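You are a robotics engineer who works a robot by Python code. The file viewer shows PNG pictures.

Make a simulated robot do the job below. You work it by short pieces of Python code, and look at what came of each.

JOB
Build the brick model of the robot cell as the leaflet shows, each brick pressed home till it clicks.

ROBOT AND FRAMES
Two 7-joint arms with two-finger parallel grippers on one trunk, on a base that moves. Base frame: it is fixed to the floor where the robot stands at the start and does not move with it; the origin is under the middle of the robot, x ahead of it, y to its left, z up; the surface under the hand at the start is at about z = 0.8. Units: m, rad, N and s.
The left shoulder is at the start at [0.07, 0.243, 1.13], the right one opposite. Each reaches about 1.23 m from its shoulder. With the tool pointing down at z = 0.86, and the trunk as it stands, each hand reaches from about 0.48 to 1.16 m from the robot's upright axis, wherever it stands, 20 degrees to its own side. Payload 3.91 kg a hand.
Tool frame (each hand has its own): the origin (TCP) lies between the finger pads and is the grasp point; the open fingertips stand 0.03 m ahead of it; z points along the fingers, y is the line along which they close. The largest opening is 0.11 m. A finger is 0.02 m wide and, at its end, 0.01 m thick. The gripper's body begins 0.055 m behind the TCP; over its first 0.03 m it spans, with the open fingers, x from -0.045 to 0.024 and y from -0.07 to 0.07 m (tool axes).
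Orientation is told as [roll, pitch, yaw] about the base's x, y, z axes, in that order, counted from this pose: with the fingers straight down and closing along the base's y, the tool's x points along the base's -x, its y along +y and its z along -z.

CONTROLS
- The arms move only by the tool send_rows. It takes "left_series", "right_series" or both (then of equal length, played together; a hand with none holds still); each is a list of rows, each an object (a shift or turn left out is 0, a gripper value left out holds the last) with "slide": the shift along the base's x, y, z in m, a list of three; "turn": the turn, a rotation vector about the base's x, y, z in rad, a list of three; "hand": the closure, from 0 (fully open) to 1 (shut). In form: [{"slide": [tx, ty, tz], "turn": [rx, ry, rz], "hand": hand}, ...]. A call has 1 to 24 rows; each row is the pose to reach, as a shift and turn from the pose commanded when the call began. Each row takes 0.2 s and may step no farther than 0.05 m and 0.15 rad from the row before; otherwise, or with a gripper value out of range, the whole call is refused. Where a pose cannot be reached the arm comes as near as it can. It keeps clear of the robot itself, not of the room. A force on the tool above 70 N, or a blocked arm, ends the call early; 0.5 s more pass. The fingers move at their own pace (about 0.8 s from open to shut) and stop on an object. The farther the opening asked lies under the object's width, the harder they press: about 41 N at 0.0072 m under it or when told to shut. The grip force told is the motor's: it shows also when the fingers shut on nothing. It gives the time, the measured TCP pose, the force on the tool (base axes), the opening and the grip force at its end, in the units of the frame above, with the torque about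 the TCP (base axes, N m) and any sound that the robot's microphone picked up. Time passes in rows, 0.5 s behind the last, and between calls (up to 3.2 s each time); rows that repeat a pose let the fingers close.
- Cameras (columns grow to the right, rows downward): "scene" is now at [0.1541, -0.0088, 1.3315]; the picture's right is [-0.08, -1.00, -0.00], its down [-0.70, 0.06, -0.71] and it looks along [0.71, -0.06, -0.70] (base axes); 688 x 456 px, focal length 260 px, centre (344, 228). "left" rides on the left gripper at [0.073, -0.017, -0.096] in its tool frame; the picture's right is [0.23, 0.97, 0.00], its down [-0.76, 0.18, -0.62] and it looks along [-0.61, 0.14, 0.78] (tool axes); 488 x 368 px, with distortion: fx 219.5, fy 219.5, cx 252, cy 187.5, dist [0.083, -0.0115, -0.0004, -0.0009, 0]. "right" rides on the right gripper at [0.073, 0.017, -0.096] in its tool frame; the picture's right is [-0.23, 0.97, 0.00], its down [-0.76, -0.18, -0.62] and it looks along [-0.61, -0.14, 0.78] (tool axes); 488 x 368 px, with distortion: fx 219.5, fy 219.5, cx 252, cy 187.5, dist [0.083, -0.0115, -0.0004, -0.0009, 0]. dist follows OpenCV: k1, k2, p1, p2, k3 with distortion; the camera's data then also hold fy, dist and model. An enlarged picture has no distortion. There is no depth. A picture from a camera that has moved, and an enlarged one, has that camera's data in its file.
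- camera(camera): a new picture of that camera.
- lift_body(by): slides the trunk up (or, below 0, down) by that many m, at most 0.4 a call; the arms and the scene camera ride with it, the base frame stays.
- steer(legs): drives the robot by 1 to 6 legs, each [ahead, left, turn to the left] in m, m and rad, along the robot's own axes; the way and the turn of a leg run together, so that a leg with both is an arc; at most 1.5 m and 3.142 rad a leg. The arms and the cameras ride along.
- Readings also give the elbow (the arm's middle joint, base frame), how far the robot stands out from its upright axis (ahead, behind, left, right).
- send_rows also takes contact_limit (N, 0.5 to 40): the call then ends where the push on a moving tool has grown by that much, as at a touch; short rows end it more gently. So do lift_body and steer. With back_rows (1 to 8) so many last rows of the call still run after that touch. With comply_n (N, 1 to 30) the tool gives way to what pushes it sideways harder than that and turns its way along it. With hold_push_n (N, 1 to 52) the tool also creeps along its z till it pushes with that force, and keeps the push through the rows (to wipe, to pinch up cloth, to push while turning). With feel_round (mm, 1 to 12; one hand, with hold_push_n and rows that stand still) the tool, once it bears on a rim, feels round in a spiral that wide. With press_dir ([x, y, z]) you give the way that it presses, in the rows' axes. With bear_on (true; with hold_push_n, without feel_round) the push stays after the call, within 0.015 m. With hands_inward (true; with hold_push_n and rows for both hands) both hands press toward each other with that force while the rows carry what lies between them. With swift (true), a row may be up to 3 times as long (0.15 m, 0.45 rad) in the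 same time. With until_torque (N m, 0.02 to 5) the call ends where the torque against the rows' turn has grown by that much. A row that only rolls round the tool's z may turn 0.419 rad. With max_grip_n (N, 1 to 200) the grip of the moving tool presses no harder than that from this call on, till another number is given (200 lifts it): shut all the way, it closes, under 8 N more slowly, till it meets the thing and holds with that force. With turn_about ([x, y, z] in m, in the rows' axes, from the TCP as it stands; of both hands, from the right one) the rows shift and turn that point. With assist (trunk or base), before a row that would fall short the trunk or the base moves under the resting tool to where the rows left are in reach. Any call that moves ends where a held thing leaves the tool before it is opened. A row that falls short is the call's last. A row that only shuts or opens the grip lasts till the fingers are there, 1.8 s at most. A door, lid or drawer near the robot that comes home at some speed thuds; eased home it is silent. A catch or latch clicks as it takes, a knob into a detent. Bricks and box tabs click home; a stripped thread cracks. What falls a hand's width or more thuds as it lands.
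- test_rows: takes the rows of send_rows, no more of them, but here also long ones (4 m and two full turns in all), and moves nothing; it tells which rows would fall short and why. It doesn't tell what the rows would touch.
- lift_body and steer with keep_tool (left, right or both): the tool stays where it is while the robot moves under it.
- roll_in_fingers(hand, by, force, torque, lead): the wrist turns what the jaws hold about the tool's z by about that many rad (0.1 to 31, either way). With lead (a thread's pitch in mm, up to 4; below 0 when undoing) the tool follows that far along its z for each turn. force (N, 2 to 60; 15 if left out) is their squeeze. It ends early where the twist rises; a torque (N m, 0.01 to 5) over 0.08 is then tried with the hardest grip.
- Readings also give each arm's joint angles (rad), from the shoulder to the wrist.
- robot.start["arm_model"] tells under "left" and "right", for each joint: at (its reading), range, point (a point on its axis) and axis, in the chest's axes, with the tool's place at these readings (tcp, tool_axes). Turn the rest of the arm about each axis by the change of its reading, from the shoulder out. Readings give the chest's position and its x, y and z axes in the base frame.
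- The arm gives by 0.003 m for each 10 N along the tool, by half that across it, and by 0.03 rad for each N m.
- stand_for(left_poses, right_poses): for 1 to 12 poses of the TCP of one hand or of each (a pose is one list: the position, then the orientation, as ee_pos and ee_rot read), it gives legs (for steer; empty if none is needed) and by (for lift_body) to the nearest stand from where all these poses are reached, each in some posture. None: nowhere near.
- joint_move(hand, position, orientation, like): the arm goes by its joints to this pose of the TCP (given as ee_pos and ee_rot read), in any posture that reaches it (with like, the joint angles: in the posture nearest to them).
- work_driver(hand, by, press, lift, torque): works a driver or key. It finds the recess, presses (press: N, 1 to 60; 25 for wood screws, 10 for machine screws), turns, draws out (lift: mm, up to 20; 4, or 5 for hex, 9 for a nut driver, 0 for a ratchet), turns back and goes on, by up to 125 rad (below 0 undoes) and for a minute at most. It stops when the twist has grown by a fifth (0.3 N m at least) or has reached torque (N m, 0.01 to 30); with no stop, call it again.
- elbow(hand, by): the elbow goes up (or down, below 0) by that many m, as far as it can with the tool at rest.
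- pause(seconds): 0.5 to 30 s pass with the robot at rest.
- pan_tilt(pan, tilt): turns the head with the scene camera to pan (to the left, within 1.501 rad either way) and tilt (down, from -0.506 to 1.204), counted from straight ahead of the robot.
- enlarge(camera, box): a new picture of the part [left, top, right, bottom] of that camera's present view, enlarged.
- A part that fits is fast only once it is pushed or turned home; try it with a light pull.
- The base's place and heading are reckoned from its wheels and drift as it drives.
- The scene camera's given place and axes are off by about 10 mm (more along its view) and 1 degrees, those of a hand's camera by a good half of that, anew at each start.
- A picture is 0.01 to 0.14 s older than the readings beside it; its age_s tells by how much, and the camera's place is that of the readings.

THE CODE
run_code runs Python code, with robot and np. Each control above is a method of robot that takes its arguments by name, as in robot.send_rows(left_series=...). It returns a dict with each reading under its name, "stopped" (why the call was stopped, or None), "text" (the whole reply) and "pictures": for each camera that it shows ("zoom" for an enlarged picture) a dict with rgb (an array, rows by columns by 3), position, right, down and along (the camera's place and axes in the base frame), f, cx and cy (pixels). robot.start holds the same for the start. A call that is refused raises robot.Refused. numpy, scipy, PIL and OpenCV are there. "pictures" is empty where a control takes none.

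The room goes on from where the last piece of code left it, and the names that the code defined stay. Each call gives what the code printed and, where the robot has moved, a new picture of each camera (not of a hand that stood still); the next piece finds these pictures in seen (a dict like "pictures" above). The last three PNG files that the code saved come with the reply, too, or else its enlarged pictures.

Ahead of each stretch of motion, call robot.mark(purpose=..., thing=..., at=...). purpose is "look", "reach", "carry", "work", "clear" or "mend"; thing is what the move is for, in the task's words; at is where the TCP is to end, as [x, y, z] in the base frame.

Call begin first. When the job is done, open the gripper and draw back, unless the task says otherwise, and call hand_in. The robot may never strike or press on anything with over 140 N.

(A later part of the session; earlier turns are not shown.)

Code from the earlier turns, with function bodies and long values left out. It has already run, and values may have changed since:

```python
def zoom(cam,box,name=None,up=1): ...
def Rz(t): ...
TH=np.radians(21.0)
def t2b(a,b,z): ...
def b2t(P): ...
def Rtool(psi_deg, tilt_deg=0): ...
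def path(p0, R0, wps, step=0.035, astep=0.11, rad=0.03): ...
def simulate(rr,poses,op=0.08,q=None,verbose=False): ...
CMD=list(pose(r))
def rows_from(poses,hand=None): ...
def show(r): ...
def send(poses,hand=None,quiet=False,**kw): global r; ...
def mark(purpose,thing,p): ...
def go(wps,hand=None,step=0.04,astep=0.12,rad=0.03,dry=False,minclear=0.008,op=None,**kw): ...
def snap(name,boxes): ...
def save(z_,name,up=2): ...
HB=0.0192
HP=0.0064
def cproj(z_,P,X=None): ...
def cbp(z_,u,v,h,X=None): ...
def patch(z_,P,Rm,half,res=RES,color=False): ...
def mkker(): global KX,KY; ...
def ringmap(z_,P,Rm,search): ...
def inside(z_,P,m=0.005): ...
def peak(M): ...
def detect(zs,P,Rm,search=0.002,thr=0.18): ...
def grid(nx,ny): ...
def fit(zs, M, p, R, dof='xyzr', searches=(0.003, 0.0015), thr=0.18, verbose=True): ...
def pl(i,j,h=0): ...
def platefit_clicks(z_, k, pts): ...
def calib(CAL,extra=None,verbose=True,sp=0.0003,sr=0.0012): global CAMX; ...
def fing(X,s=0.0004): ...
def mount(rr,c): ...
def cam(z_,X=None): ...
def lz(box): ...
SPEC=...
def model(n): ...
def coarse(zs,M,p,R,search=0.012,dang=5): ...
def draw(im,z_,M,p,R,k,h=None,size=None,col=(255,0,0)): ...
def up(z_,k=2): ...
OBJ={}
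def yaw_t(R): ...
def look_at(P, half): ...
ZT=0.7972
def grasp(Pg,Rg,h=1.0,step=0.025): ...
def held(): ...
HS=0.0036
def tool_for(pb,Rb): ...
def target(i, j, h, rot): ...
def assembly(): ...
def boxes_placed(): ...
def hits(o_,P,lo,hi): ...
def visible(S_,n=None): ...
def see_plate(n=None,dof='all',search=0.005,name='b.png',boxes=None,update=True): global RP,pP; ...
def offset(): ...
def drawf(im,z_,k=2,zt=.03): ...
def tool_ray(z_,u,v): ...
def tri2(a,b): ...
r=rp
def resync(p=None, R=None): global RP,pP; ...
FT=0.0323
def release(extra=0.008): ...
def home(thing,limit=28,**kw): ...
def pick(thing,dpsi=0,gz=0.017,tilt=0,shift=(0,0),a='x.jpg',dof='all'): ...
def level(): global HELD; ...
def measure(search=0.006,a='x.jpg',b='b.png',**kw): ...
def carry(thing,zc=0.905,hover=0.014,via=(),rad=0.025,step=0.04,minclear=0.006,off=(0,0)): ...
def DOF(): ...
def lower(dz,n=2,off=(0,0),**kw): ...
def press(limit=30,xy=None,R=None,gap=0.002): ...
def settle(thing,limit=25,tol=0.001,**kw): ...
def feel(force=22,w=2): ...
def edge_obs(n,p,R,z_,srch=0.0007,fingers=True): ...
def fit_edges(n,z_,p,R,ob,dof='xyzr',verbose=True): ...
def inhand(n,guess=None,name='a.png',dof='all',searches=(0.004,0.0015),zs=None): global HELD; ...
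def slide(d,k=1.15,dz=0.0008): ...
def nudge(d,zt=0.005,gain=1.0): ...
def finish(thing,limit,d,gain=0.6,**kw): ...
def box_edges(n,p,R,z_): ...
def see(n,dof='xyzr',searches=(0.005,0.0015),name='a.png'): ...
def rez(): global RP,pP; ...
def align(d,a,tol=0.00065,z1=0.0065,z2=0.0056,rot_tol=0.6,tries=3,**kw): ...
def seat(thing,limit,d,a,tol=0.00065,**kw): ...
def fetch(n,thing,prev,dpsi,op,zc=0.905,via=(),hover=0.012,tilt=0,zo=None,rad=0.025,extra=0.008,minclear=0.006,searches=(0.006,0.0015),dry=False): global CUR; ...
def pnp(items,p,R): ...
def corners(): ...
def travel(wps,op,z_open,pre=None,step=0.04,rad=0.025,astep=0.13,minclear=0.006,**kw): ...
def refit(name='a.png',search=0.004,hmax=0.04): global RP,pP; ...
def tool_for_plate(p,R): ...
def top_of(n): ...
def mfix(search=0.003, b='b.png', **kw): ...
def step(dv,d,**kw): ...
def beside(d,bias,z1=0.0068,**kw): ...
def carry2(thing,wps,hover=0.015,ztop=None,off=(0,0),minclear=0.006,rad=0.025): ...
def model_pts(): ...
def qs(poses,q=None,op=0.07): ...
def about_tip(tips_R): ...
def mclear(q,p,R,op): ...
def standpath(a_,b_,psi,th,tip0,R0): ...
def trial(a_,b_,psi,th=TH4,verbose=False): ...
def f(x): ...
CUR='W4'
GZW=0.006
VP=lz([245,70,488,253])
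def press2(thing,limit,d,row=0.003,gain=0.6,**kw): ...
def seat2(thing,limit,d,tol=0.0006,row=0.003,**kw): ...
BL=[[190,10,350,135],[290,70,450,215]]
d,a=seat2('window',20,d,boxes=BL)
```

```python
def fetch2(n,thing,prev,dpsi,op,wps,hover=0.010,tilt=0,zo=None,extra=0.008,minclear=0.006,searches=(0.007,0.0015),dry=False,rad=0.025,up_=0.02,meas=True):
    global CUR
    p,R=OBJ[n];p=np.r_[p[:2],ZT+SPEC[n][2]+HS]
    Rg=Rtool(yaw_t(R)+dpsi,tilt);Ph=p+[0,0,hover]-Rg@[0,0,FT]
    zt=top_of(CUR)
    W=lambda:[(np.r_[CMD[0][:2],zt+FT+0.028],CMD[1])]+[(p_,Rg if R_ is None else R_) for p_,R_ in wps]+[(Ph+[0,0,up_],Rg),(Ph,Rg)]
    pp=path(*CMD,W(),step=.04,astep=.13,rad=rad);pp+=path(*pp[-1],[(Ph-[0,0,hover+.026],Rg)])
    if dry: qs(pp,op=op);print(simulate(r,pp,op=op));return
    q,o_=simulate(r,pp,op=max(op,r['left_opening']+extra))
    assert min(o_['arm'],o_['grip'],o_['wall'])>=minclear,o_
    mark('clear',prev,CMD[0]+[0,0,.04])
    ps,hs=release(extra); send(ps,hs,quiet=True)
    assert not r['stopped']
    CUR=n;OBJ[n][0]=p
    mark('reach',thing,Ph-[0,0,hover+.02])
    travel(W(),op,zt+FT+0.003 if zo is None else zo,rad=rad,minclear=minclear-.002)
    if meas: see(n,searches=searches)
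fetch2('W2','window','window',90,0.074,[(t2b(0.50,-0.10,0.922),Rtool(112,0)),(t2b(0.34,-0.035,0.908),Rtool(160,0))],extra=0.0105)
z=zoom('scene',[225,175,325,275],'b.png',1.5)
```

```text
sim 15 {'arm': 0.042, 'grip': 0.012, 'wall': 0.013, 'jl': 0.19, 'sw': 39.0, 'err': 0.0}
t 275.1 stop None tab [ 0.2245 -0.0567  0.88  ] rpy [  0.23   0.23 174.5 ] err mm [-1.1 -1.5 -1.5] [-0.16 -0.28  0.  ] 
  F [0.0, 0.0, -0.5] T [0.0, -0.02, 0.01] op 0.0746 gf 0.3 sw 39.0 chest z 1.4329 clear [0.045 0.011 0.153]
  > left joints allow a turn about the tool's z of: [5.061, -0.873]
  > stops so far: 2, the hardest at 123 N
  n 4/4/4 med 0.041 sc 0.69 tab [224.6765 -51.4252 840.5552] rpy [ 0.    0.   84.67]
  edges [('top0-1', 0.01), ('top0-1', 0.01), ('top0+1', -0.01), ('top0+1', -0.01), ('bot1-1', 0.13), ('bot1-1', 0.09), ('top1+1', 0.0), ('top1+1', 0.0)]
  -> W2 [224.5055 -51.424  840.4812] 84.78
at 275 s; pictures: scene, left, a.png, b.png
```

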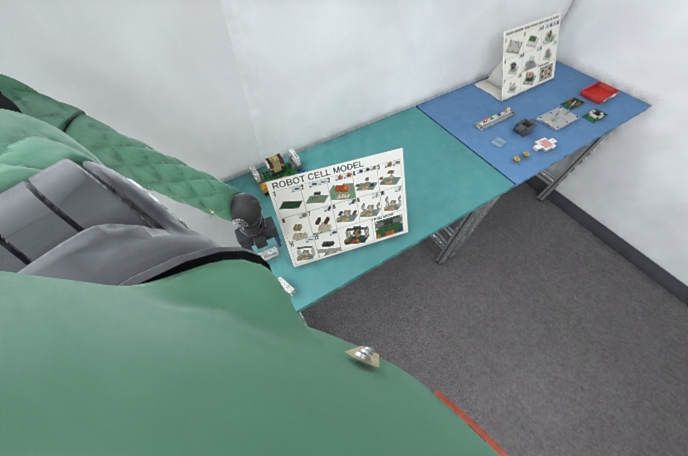

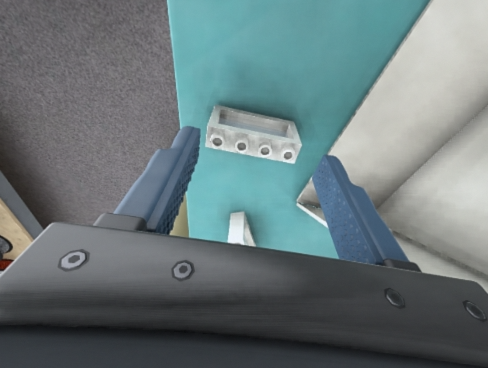

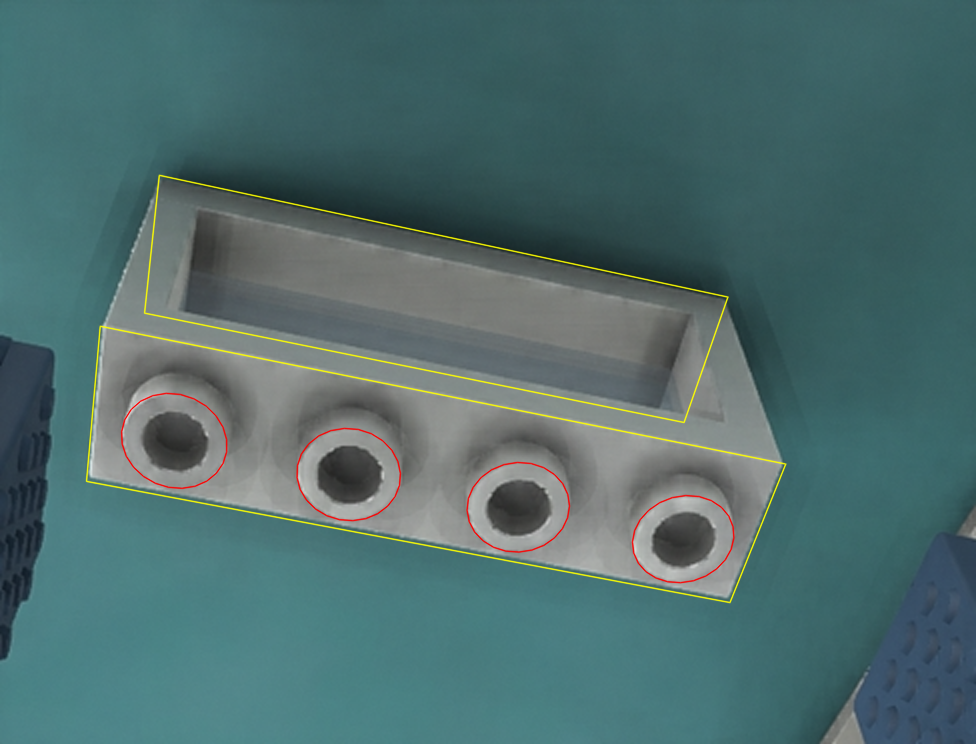

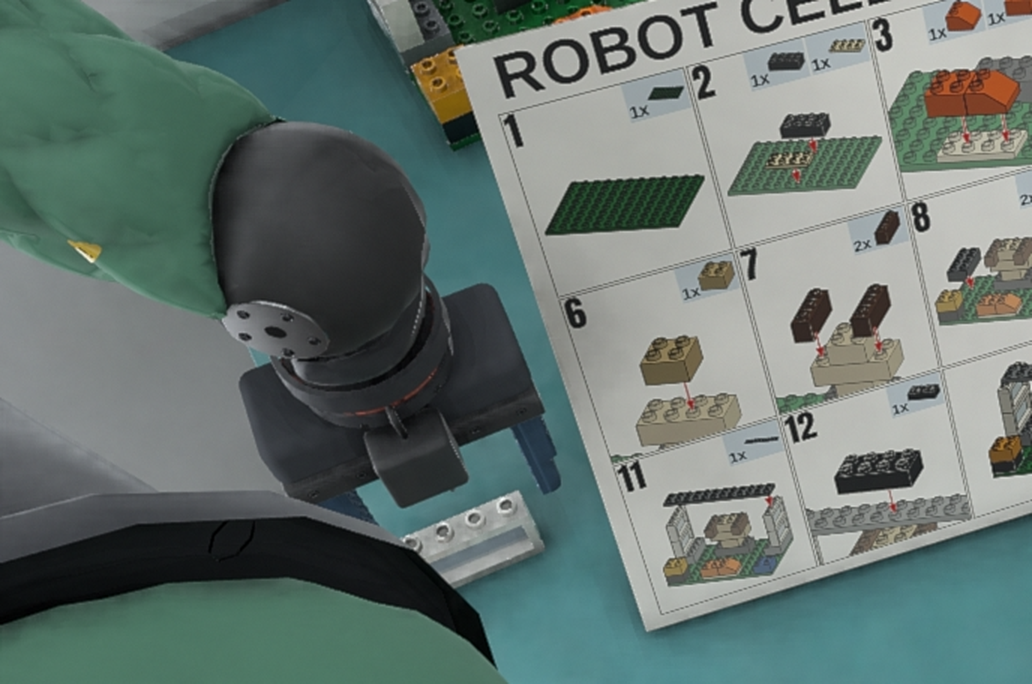

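```python
V3=lz([200,180,290,250]);save(V3,'c.png',2);V3['zt']=OBJ['W2'][0][2]-0.0384-HS
pick('window',90,gz=GZW,a='x.jpg',dof='xyzr')
assert 0.060<r['left_opening']<0.065
TGT=(0,5.5,5*HB,0)
carry2('window',[(t2b(0.228,-0.048,0.885),CMD[1]),(t2b(0.34,-0.035,0.91),Rtool(158,0)),(t2b(0.49,-0.095,0.94),Rtool(108,0))],hover=0.014)
BL=[[190,20,350,145],[290,70,450,215]]
d,a=measure(a='a.png',b='b.png',boxes=BL)
```

```text
t 277.0 stop None tab [ 0.2228 -0.0528  0.8473] rpy [  0.17  -0.06 174.39] err mm [-1.  -2.2  0.8] [-0.18  0.01 -0.39] 
  F [0.3, 1.3, 1.3] T [0.0, -0.03, 0.02] op 0.0626 gf 40.9 sw 39.0 chest z 1.4318 clear [0.038 0.012 0.155]
  > left_mean force: [-0.03, 0.22, 1.0]
  > left joints allow a turn about the tool's z of: [5.061, -0.873]
  > stops so far: 2, the hardest at 123 N
  edges [('bot1-1', -0.01), ('bot1-1', -0.01), ('top1+1', 0.05), ('top1+1', 0.05)]
  studs 4 [0.33 0.4  7.47] in tool mm [0.43 0.36 7.24] rpy [ 0.    0.   85.01]
sim 15 {'arm': 0.045, 'grip': 0.018, 'wall': 0.012, 'jl': 0.23, 'sw': 21.0, 'err': 0.0}
t 280.5 stop None tab [ 0.574  -0.1485  0.9241] rpy [ 0.29  0.34 89.52] err mm [-3.3 -3.5 -0.1] [-0.42  0.15 -0.09] 
  F [-0.2, -0.3, 0.0] T [-0.02, 0.0, -0.02] op 0.0626 gf 41.0 sw 22.0 chest z 1.4319 clear [0.201 0.226 0.016]
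  > left joints allow a turn about the tool's z of: [2.618, -3.316]
  > stops so far: 2, the hardest at 123 N
  edges [('bot1-1', -0.02), ('bot1-1', 0.01), ('top1+1', 0.05), ('top1+1', 0.04)]
  studs 4 [0.68 0.28 7.35] in tool mm [0.72 0.26 7.19] rpy [ 0.    0.   -0.53]
  n 18/20/20 med 0.083 sc 0.62 tab [ 546.5059 -235.5128  808.0372] rpy [ 0.45 -0.31  0.  ]
offset of underside from home mm [-0.09  0.91 12.15] deg [-0.45  0.3  -0.54]
at 280 s; pictures: scene, left, c.png, a.png, b.png
```

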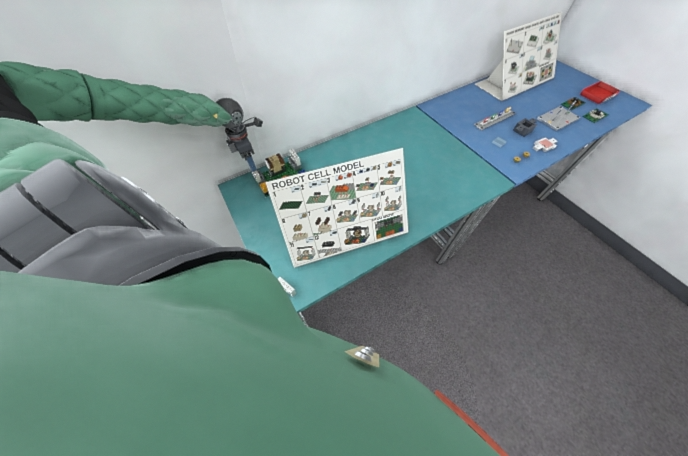

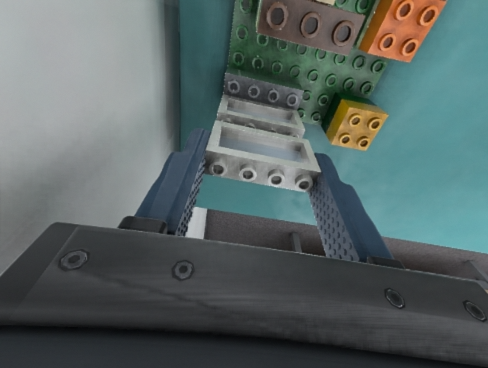

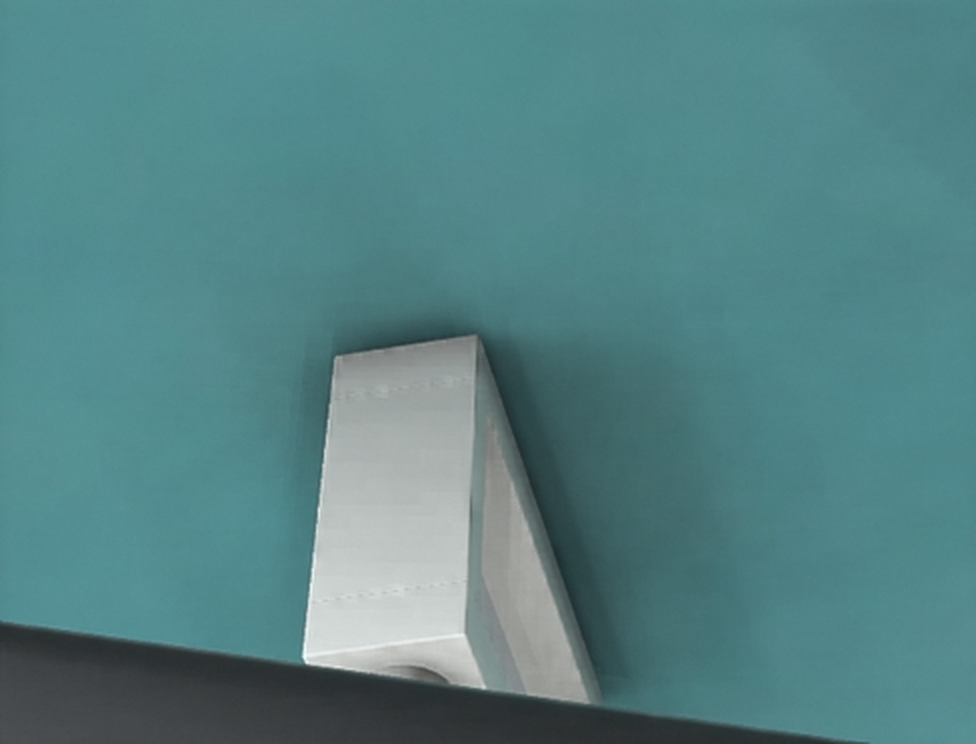

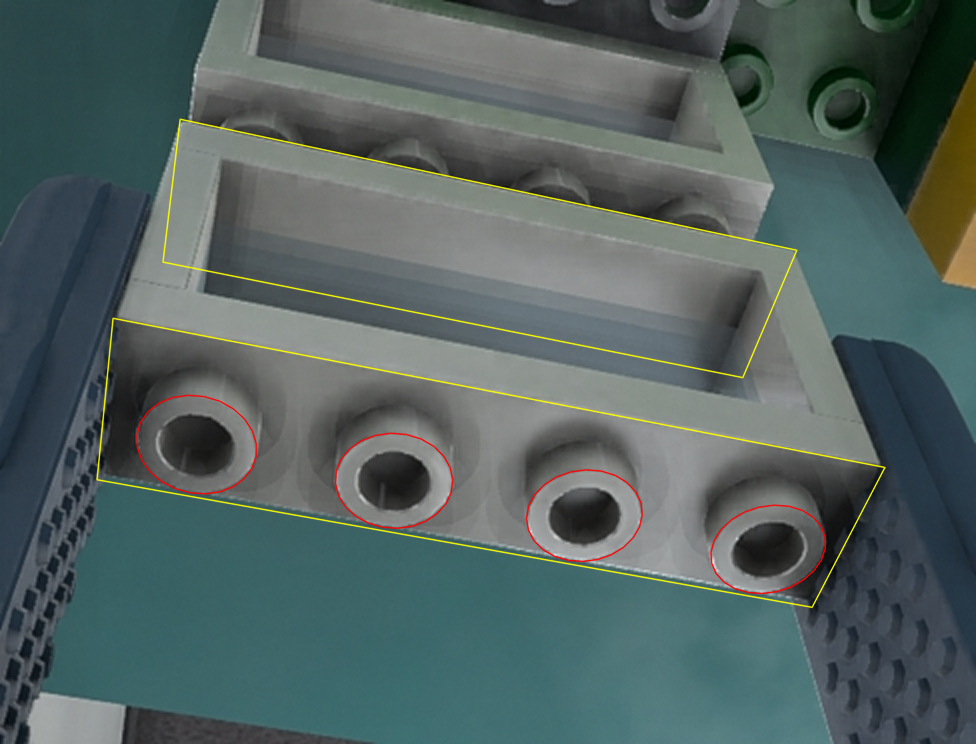

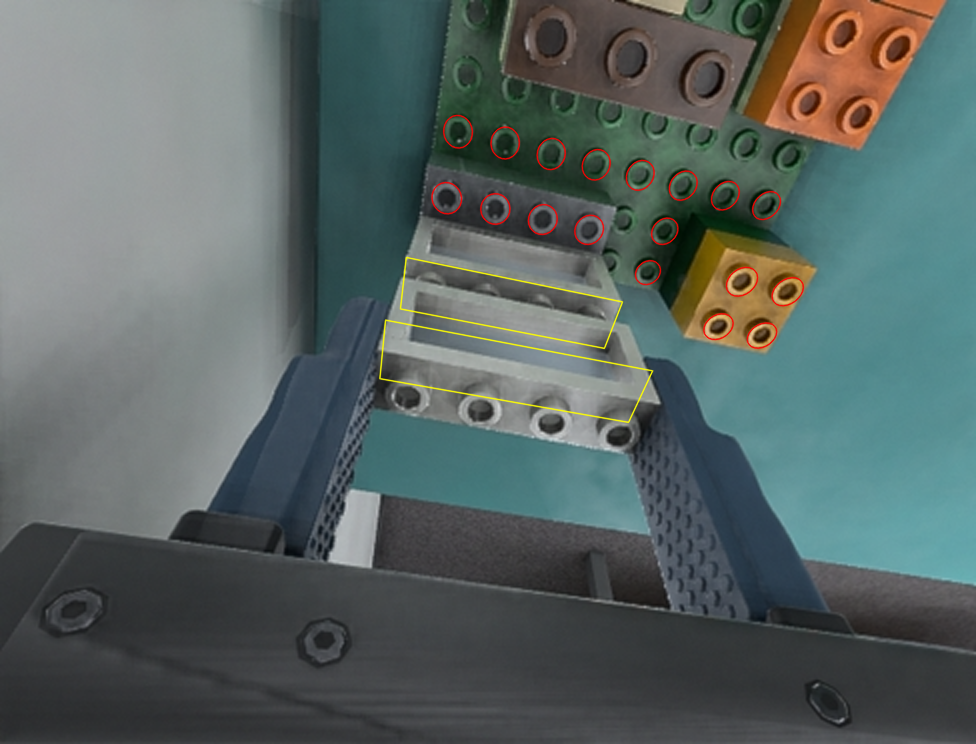

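```python
BL=[[195,0,355,125],[300,0,460,122],[290,70,450,200]]
d,a=mfix(boxes=BL)
d,a=seat2('window',20,d,boxes=BL,tol=0.00055)
```

```text
studs moved in hand [-0.01 -0.06  0.  ] -0.03
  n 25/28/28 med 0.115 sc 0.60 tab [ 546.4018 -235.378   807.656 ] rpy [ 0.71 -0.23 -0.05]
offset of underside from home mm [-0.17  1.11 12.17] deg [-0.71  0.23 -0.48]
  studs moved in hand [ 0.   -0.06  0.  ] -0.04
  n 26/28/28 med 0.103 sc 0.62 tab [ 546.0426 -234.1991  807.1224] rpy [ 0.64 -0.21 -0.11]
offset of underside from home mm [ 0.25 -1.1   7.26] deg [-0.64  0.21 -0.43]
   asked [ 0.15 -1.   -5.57] got [ 0.41 -2.21 -4.91]
  studs moved in hand [ 0.   -0.06  0.  ] -0.04
  n 24/28/29 med 0.084 sc 0.62 tab [ 546.1871 -234.7286  806.6982] rpy [ 0.64 -0.18 -0.11]
offset of underside from home mm [-0.16  0.43  6.23] deg [-0.64  0.18 -0.43]
   asked [-0.22  0.99 -1.46] got [-0.4   1.53 -1.03] F [-0.3, 0.8, 0.7]
t 283.5 stop stopped in row 7 (left hand): the force on the tool changed by as much as was asked; the commanded pose now lies on the row's line, as far along as the tool got tab [ 0.578  -0.1497  0.9105] rpy [ 0.17  0.34 89.58] err mm [ 0.7 -3.  14.5] [-0.38  0.04 -0.03] 
  F [1.5, 0.4, 3.5] T [0.09, -0.03, 0.02] op 0.0626 gf 40.5 sw 21.0 chest z 1.4317 clear [0.199 0.232 0.012]
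  > left joints allow a turn about the tool's z of: [2.618, -3.316]
  > heard: click
  > stops so far: 2, the hardest at 123 N
  > stopped in row 7 (left hand): the force on the tool changed by as much as was asked; the commanded pose now lies on the row's line, as far along as the tool got
  studs moved in hand [-0.   -0.06  0.  ] -0.02
  n 26/28/28 med 0.089 sc 0.61 tab [ 545.5054 -234.4377  805.9873] rpy [ 0.62 -0.01 -0.45]
offset of underside from home mm [-0.08 -0.03 -0.13] deg [-0.62  0.01 -0.09]
HOME W2
at 283 s; pictures: scene, left, a.png, b.png
```

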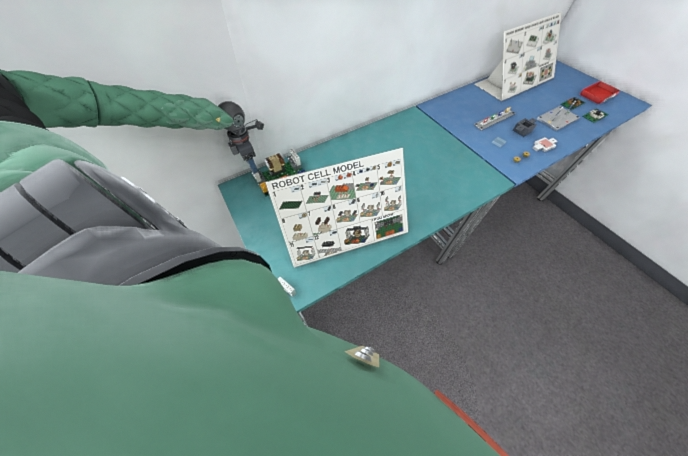

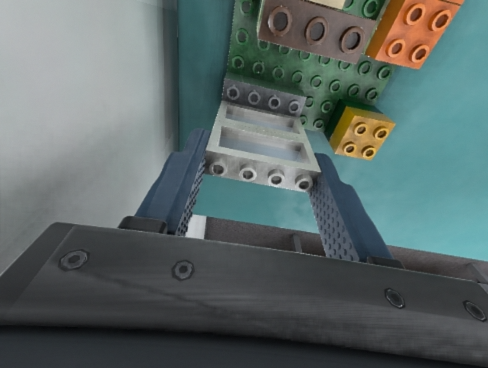

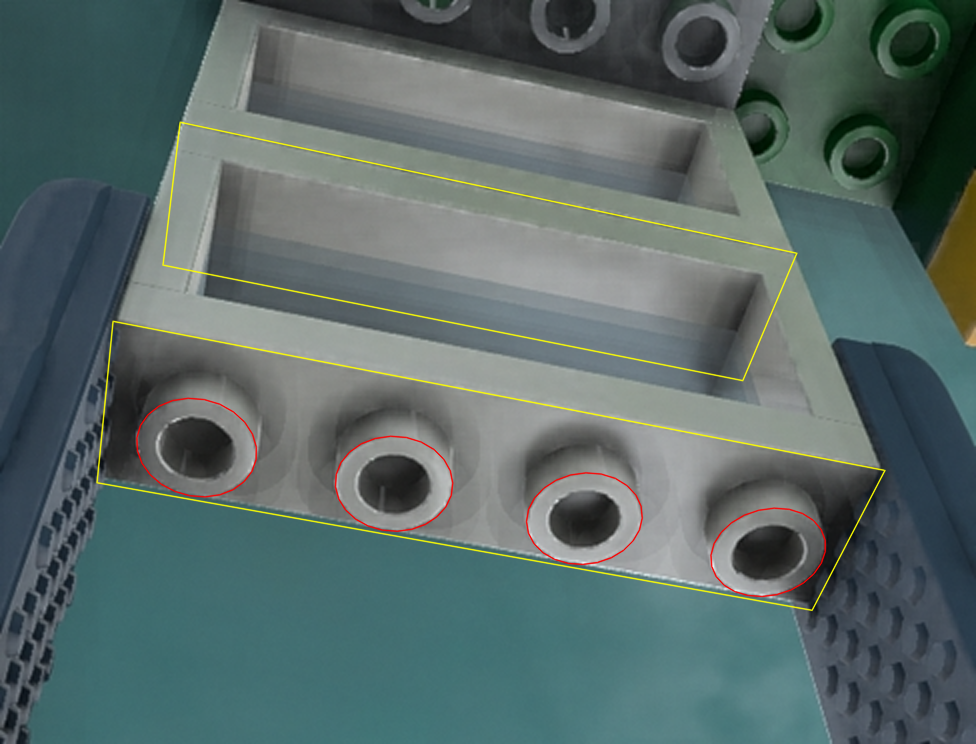

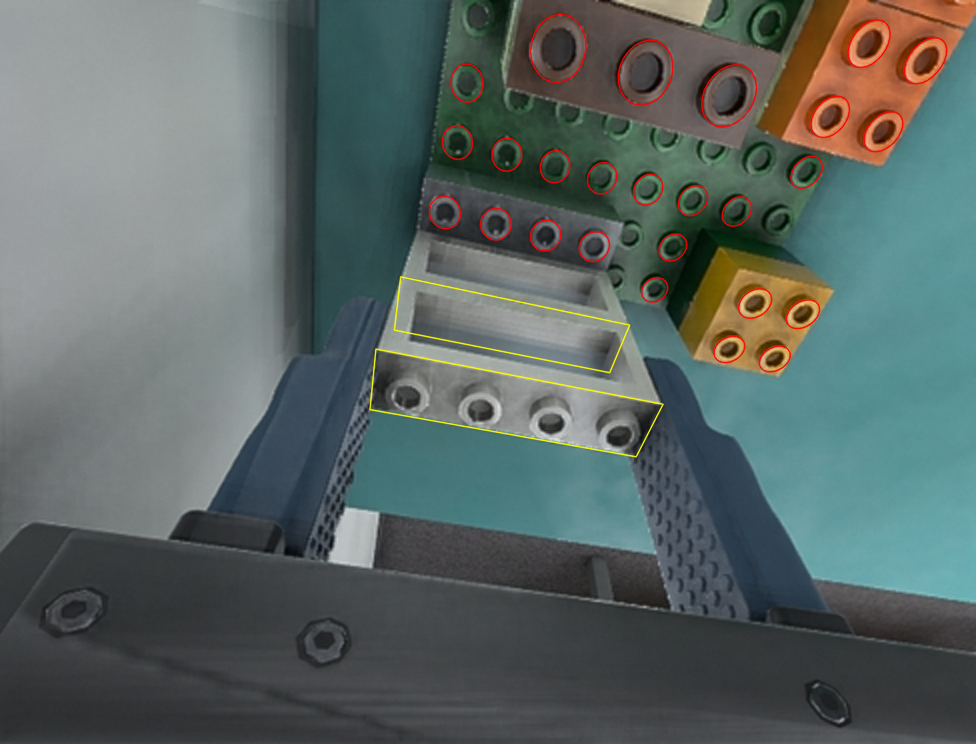

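```python
zt=V3['zt'];e1=cbp(V3,335/2,356/2,zt);e2=cbp(V3,477/2,335/2,zt);e3=cbp(V3,601/2,704/2,zt)
t1=cbp(V3,304/2,657/2,zt+.0379);t2=cbp(V3,466/2,633/2,zt+.0379)
for e in(e1,e2,e3,t1,t2):print(b2t(e))
y3=yaw_t(np.c_[e2-e3,e1,e1]);print(y3)
R3=Rz(TH+np.radians(y3));p3=(e1+e2+t1+t2)/4-R3@[0.0318,0,0];p3[2]=ZT+.042;print(b2t(p3));OBJ['W3']=[p3,R3]
via3=[(t2b(0.42,-0.04,0.935),Rtool(95,0)),(t2b(0.27,0.02,0.905),Rtool(105,0)),(t2b(0.14,0.01,0.895),None)]
fetch2('W3','window','window',90,0.074,via3,up_=0.010,dry=True,rad=0.02)
```

```text
[ 0.1167 -0.0392  0.7985]
[ 0.1217 -0.0537  0.7985]
[ 0.0604 -0.0747  0.7985]
[ 0.1164 -0.0395  0.8364]
[ 0.1219 -0.054   0.8364]
18.916949798769803
[ 0.0891 -0.0569  0.8392]
[ 0.578 -0.147  0.933] [ 0.05  1.55 -0.62  1.65 -1.65  1.   -0.32] elb [0.41 0.25 1.4 ] leaf 0.207 wall 0.012 model,table 0.118 0.005 0.106
[ 0.564 -0.137  0.961] [ 0.02  1.63 -0.64  1.72 -1.6   0.95 -0.28] elb [0.41 0.25 1.44] leaf 0.212 wall 0.027 model,table 0.145 0.027 0.133
[ 0.532 -0.116  0.955] [-0.01  1.7  -0.69  1.8  -1.61  0.85 -0.2 ] elb [0.41 0.25 1.48] leaf 0.192 wall 0.058 model,table 0.142 0.026 0.128
[ 0.501 -0.094  0.949] [-0.04  1.75 -0.75  1.88 -1.63  0.76 -0.12] elb [0.4  0.25 1.5 ] leaf 0.164 wall 0.089 model,table 0.145 0.039 0.122
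[ 0.469 -0.073  0.944] [-0.06  1.8  -0.81  1.95 -1.69  0.69 -0.02] elb [0.4  0.25 1.52] leaf 0.139 wall 0.121 model,table 0.155 0.065 0.117
[ 0.437 -0.052  0.938] [-0.07  1.83 -0.86  2.02 -1.77  0.62  0.1 ] elb [0.4  0.24 1.54] leaf 0.12 wall 0.147 model,table 0.172 0.099 0.111
[ 0.404 -0.034  0.932] [-0.08  1.85 -0.91  2.09 -1.88  0.58  0.24] elb [0.4  0.24 1.55] leaf 0.104 wall 0.159 model,table 0.192 0.118 0.105
[ 0.368 -0.019  0.925] [-0.08  1.85 -0.96  2.15 -2.02  0.57  0.42] elb [0.4  0.25 1.55] leaf 0.091 wall 0.16 model,table 0.216 0.14 0.097
[ 0.333 -0.005  0.918] [-0.06  1.84 -1.02  2.21 -2.16  0.57  0.59] elb [0.4  0.25 1.54] leaf 0.089 wall 0.16 model,table 0.239 0.169 0.09
[0.298 0.009 0.911] [-0.04  1.82 -1.08  2.26 -2.31  0.59  0.76] elb [0.4  0.25 1.53] leaf 0.096 wall 0.16 model,table 0.26 0.201 0.083
[0.261 0.019 0.905] [-0.02  1.8  -1.14  2.32 -2.44  0.63  0.91] elb [0.4  0.26 1.52] leaf 0.108 wall 0.16 model,table 0.284 0.223 0.077
[0.223 0.016 0.901] [-0.01  1.76 -1.17  2.37 -2.53  0.7   1.02] elb [0.4  0.26 1.5 ] leaf 0.115 wall 0.158 model,table 0.308 0.248 0.074
[0.185 0.013 0.898] [-0.    1.71 -1.19  2.42 -2.61  0.78  1.11] elb [0.4  0.26 1.47] leaf 0.126 wall 0.156 model,table 0.334 0.276 0.071
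[0.147 0.008 0.896] [-0.01  1.65 -1.21  2.46 -2.68  0.87  1.19] elb [0.4  0.27 1.44] leaf 0.141 wall 0.155 model,table 0.36 0.305 0.068
[ 0.119 -0.018  0.894] [ 0.01  1.56 -1.18  2.48 -2.66  0.98  1.19] elb [0.4  0.26 1.39] leaf 0.14 wall 0.156 model,table 0.374 0.324 0.066
[ 0.096 -0.048  0.891] [ 0.04  1.47 -1.15  2.49 -2.63  1.09  1.18] elb [0.4  0.26 1.34] leaf 0.14 wall 0.159 model,table 0.386 0.342 0.063
[ 0.089 -0.057  0.881] [ 0.05  1.43 -1.15  2.47 -2.63  1.12  1.17] elb [0.4  0.25 1.32] leaf 0.135 wall 0.162 model,table 0.386 0.345 0.054
[ 0.089 -0.057  0.871] [ 0.04  1.42 -1.16  2.46 -2.64  1.11  1.17] elb [0.39 0.25 1.31] leaf 0.131 wall 0.164 model,table 0.382 0.341 0.044
[ 0.089 -0.057  0.853] [ 0.03  1.39 -1.16  2.42 -2.66  1.1   1.16] elb [0.39 0.25 1.3 ] leaf 0.124 wall 0.167 model,table 0.376 0.336 0.026
[ 0.089 -0.057  0.846] [ 0.03  1.38 -1.17  2.41 -2.67  1.1   1.16] elb [0.39 0.25 1.3 ] leaf 0.12 wall 0.168 model,table 0.373 0.334 0.018
(array([ 0.0312,  1.382 , -1.1667,  2.408 , -2.6652,  1.1002,  1.1626]), {'arm': np.float64(0.089), 'grip': np.float64(0.044), 'wall': np.float64(0.012), 'jl': np.float64(0.02), 'sw': np.float64(27.0), 'err': np.float64(0.0)})
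at 283 s; pictures: none, as the robot has not moved
```

```python
via3=[(t2b(0.42,-0.045,0.93),Rtool(95,0)),(t2b(0.26,0.012,0.895),Rtool(105,0)),(t2b(0.14,-0.002,0.884),None)]
Rg=Rtool(y3+90,0);Ph=p3+[0,0,0.009+FT]
t=robot.test_rows(left_series=rows_from([(CMD[0]+[0,0,.05],CMD[1])]+[(p_,Rg if R_ is None else R_) for p_,R_ in via3]+[(Ph+[0,0,0.002],Rg),(Ph-[0,0,.035],Rg)]))['text'];print(t)
assert 'every row is in reach' in t
fetch2('W3','window','window',90,0.074,via3,hover=0.009,up_=0.002,rad=0.02,extra=0.0105)
```

```text
every row is in reach
sim 17 {'arm': 0.08, 'grip': 0.042, 'wall': 0.012, 'jl': 0.04, 'sw': 28.0, 'err': 0.0}
t 288.6 stop None tab [ 0.0878 -0.0581  0.8803] rpy [  0.4    0.34 108.77] err mm [-0.8 -1.6 -0.2] [-0.52  0.09 -0.14] 
  F [1.2, -0.6, 0.0] T [-0.01, 0.0, -0.02] op 0.0746 gf 0.1 sw 27.0 chest z 1.4319 clear [0.135 0.062 0.166]
  > left joints allow a turn about the tool's z of: [4.189, -1.92]
  > stops so far: 2, the hardest at 123 N
  n 4/4/4 med 0.014 sc 0.70 tab [ 90.1283 -56.9463 840.8061] rpy [ 0.    0.   19.45]
  edges [('top0-1', 0.01), ('top0-1', 0.01), ('top0+1', -0.02), ('top0+1', -0.02), ('bot1-1', 0.13), ('bot1-1', 0.13), ('top1+1', 0.0), ('top1+1', -0.0)]
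  -> W3 [ 90.1001 -56.8601 840.8137] 19.44
at 289 s; pictures: scene, left, a.png
```

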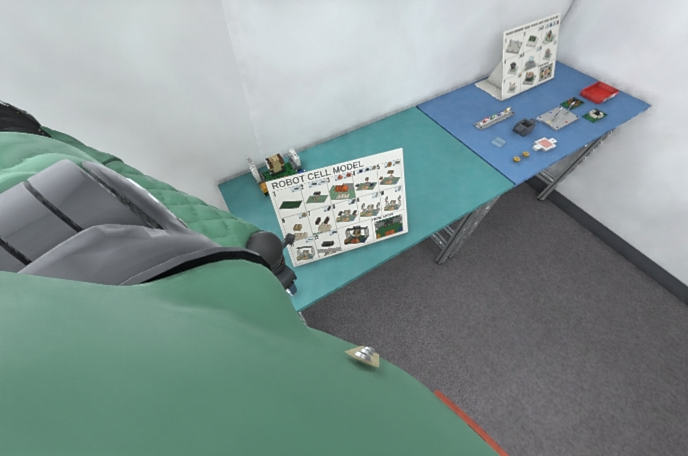

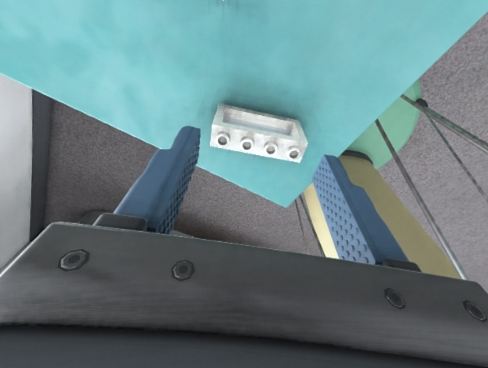

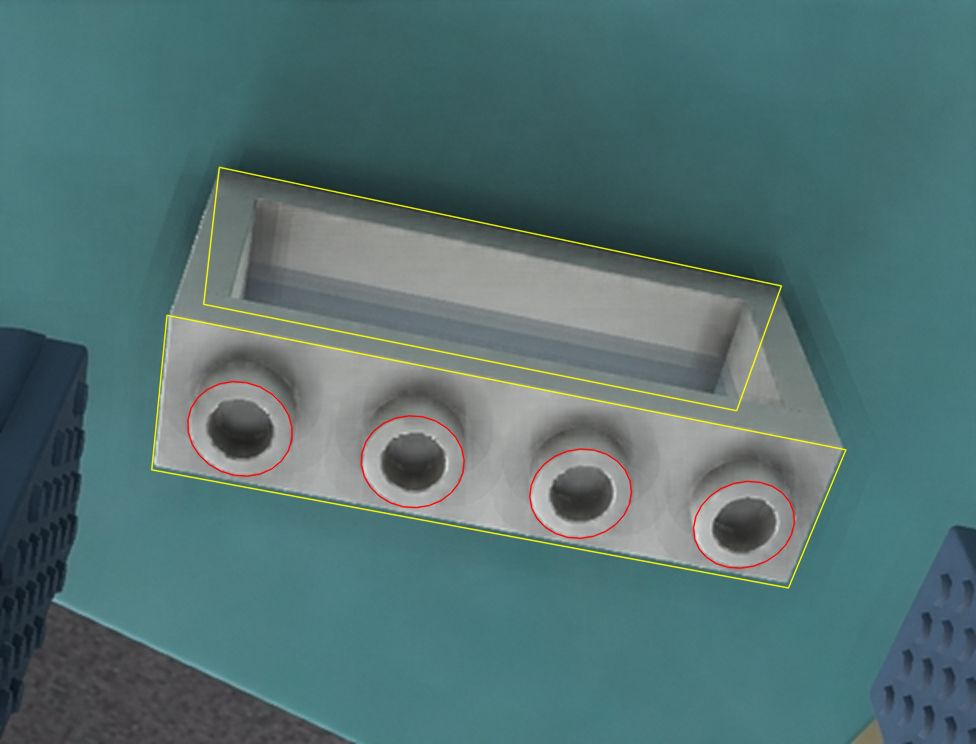

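```python
pick('window',90,gz=GZW,a='x.jpg',dof='xyzr')
assert 0.060<r['left_opening']<0.065
TGT=(11,5.5,5*HB,0)
carry2('window',[(t2b(0.093,-0.052,0.872),CMD[1]),(t2b(0.15,-0.002,0.882),Rtool(108,0)),(t2b(0.26,0.012,0.897),Rtool(104,0)),(t2b(0.40,-0.04,0.93),Rtool(98,0)),(t2b(0.475,-0.22,0.955),Rtool(92,0))],hover=0.014,ztop=0.953,rad=0.022)
BW=[[200,130,350,243],[280,90,420,195]]
d,a=measure(a='a.png',b='b.png',boxes=BW)
```

```text
t 290.5 stop None tab [ 0.0888 -0.0588  0.8476] rpy [  0.4    0.   109.52] err mm [-0.7 -2.5  0.8] [-0.26  0.31  0.08] 
  F [0.9, 0.4, 0.0] T [-0.03, -0.03, -0.05] op 0.0625 gf 40.4 sw 27.0 chest z 1.4319 clear [0.12  0.044 0.172]
  > left_mean force: [0.39, 0.16, 0.4]
  > left joints allow a turn about the tool's z of: [4.189, -1.92]
  > stops so far: 2, the hardest at 123 N
  edges [('bot1-1', -0.0), ('bot1-1', -0.02), ('top1+1', 0.02), ('top1+1', 0.04)]
  studs 4 [0.86 0.3  7.35] in tool mm [0.94 0.27 7.2 ] rpy [ 0.    0.   19.58]
sim 19 {'arm': 0.08, 'grip': 0.04, 'wall': 0.013, 'jl': 0.08, 'sw': -11.0, 'err': 0.0}
t 295.5 stop None tab [ 0.575  -0.3245  0.9261] rpy [ 0.34  0.23 89.12] err mm [-1.  -3.3  1.9] [-0.33  0.24 -0.29] 
  F [-0.7, -0.2, -0.3] T [-0.04, 0.01, -0.02] op 0.0625 gf 40.8 sw -9.0 chest z 1.432 clear [0.146 0.255 0.015]
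  > left joints allow a turn about the tool's z of: [2.618, -3.84]
  > stops so far: 2, the hardest at 123 N
  edges [('bot1-1', -0.01), ('bot1-1', -0.01), ('top1+1', 0.04), ('top1+1', 0.04)]
  studs 4 [0.85 0.35 7.47] in tool mm [0.93 0.32 7.28] rpy [ 0.   0.  -0.5]
  n 23/23/23 med 0.102 sc 0.74 tab [ 545.7625 -233.9     807.6211] rpy [ 0.32 -0.13 -0.18]
offset of underside from home mm [-0.56 -0.31 13.72] deg [-0.32  0.13 -0.32]
at 296 s; pictures: scene, left, a.png, b.png
```

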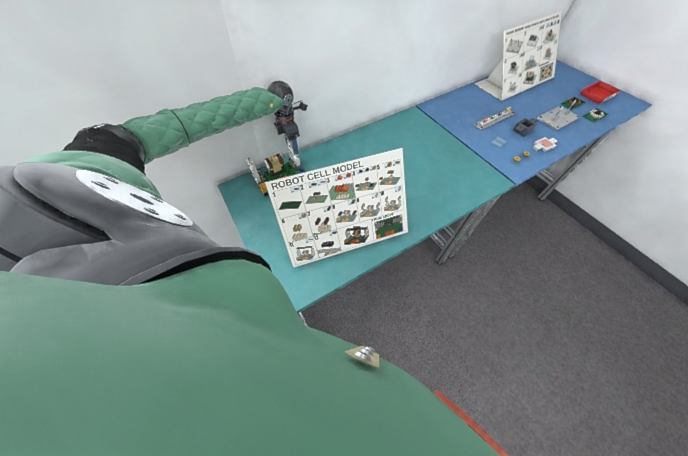

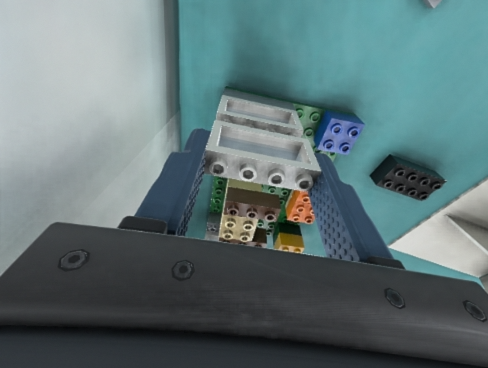

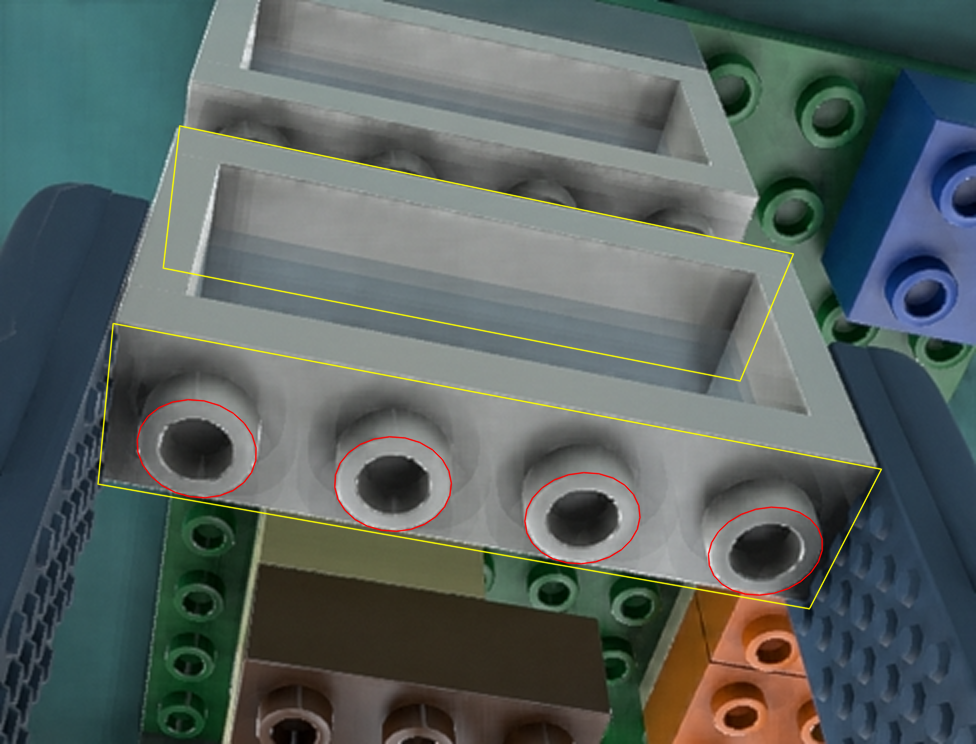

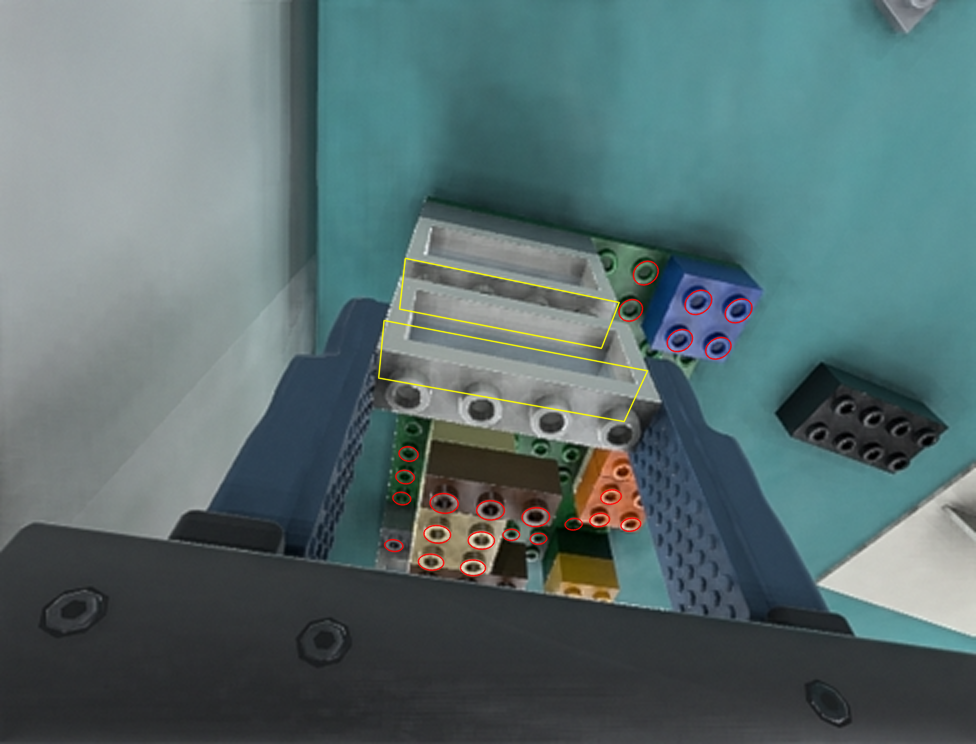

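```python
BW=[[190,135,345,251],[280,90,420,195]]
d,a=seat2('window',20,d,boxes=BW,tol=0.0006)
```

```text
studs moved in hand [ 0.   -0.06  0.  ] 0.02
  n 22/22/22 med 0.086 sc 0.74 tab [ 546.38   -233.9569  807.4184] rpy [ 0.31 -0.15 -0.21]
offset of underside from home mm [-0.61  0.04  6.79] deg [-0.32  0.15 -0.29]
   asked [ 0.51  0.28 -7.12] got [-0.05  0.35 -6.93]
  studs moved in hand [ 0.01 -0.06  0.  ] 0.04
  n 22/22/22 med 0.089 sc 0.73 tab [ 545.8088 -234.0187  807.2372] rpy [ 0.31 -0.13 -0.19]
offset of underside from home mm [0.46 0.05 5.98] deg [-0.31  0.13 -0.31]
   asked [ 0.55 -0.04 -0.99] got [ 1.07  0.01 -0.81] F [0.2, -0.6, -0.2]
t 298.5 stop stopped in row 6 (left hand): the force on the tool changed by as much as was asked; the commanded pose now lies on the row's line, as far along as the tool got tab [ 0.5779 -0.3244  0.9114] rpy [ 0.69  0.17 89.24] err mm [ 1.1 -2.7 16.3] [-0.4   0.59 -0.17] 
  F [-0.4, 0.1, -2.0] T [-0.02, -0.08, -0.01] op 0.0625 gf 40.4 sw -9.0 chest z 1.4317 clear [0.143 0.26  0.011]
  > left joints allow a turn about the tool's z of: [2.618, -3.84]
  > heard: click
  > stops so far: 2, the hardest at 123 N
  > stopped in row 6 (left hand): the force on the tool changed by as much as was asked; the commanded pose now lies on the row's line, as far along as the tool got
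  studs moved in hand [-0.03  0.09 -0.  ] 0.05
  n 16/16/19 med 0.090 sc 0.73 tab [ 546.9111 -234.6203  806.5734] rpy [-0.49 -0.38 -0.64]
offset of underside from home mm [-0.    0.08  0.09] deg [0.49 0.38 0.14]
HOME W3
at 299 s; pictures: scene, left, a.png, b.png
```

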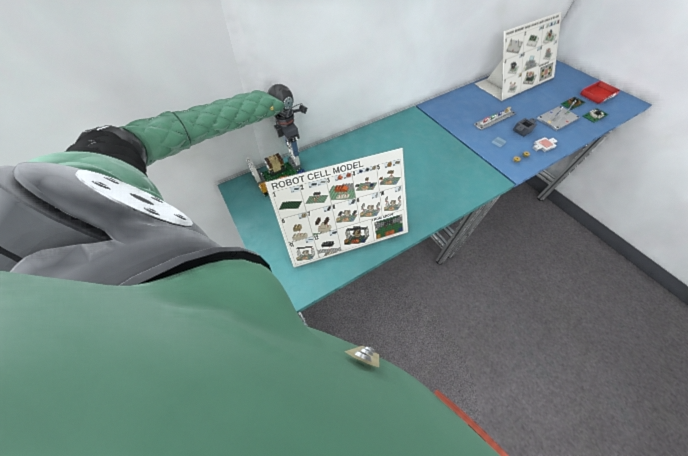

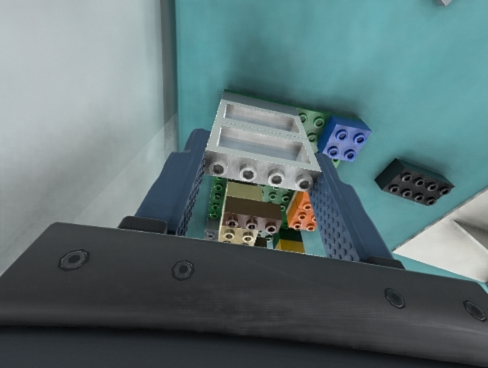

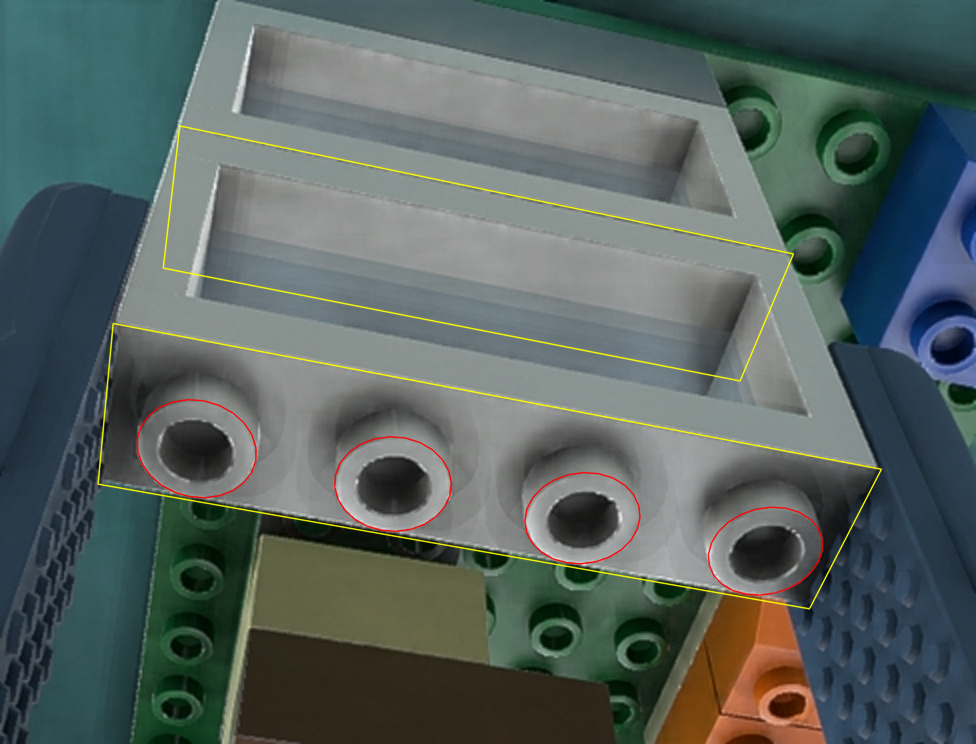

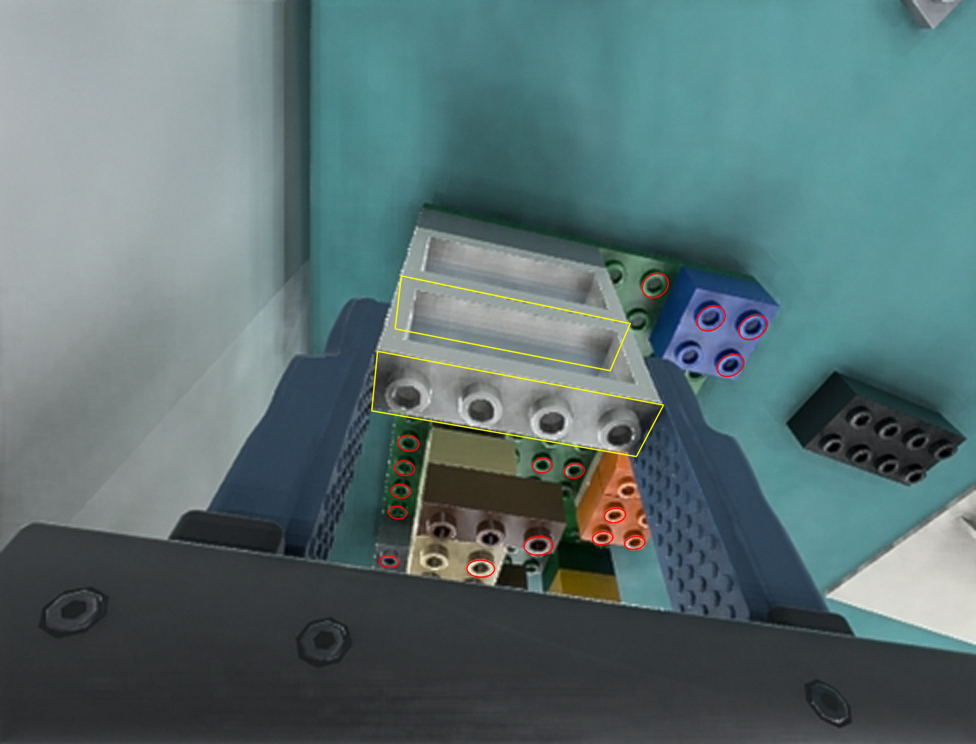

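```python
p,R=OBJ['P12'];print(b2t(p),yaw_t(R));p=np.r_[p[:2],ZT+HP+HS]
M=model('P12');p,R,s=coarse([VP],M,p,R,0.008,4);p,R,ob=fit([VP],M,p,R,'xyzr',(0.003,0.0015))
im=up(VP);draw(im,VP,M,p,R,2,HP,(12,2));save(im,'a.png',1);P12p,P12R=p,R
for tilt in(-20,-10,0,10,20,30):
    Rg=Rtool(yaw_t(R),tilt);Pg=p+[0,0,-0.009]-Rg@[0,0,FT]
    pp=path(*CMD,[(CMD[0]+[0,0,.05],CMD[1]),(t2b(0.52,-0.42,0.93),Rtool(80,tilt/2)),(Pg+[0,0,.04],Rg),(Pg,Rg)],step=.03)
    q,o_=simulate(r,pp,op=0.045);print(tilt,{k:float(v) for k,v in o_.items()},q.round(2))
```

```text
[ 0.4429 -0.5095  0.8072] 66.01215754260254
  n 17/17/24 med 0.091 sc 0.72 tab [ 445.7325 -504.2306  807.1473] rpy [ 0.   0.  66.7]
-20 {'arm': 0.026, 'grip': 0.208, 'wall': 0.013, 'jl': 0.6, 'sw': -21.0, 'err': 0.0} [ 0.45  0.87 -0.63  1.37 -1.96  1.12 -0.67]
-10 {'arm': 0.017, 'grip': 0.204, 'wall': 0.013, 'jl': 0.59, 'sw': -22.0, 'err': 0.0} [ 0.53  0.85 -0.7   1.35 -2.07  1.26 -0.59]
0 {'arm': 0.008, 'grip': 0.201, 'wall': 0.013, 'jl': 0.53, 'sw': -22.0, 'err': 0.0} [ 0.6   0.81 -0.77  1.32 -2.16  1.41 -0.54]
10 {'arm': -0.001, 'grip': 0.201, 'wall': 0.013, 'jl': 0.41, 'sw': -22.0, 'err': 0.0} [ 0.67  0.77 -0.85  1.26 -2.24  1.55 -0.51]
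20 {'arm': -0.009, 'grip': 0.201, 'wall': 0.013, 'jl': 0.28, 'sw': -21.0, 'err': 0.0} [ 0.74  0.72 -0.92  1.19 -2.31  1.68 -0.5 ]
30 {'arm': -0.015, 'grip': 0.199, 'wall': 0.013, 'jl': 0.17, 'sw': -20.0, 'err': 0.0} [ 0.79  0.66 -1.    1.1  -2.37  1.79 -0.5 ]
at 299 s; pictures: a.png
```

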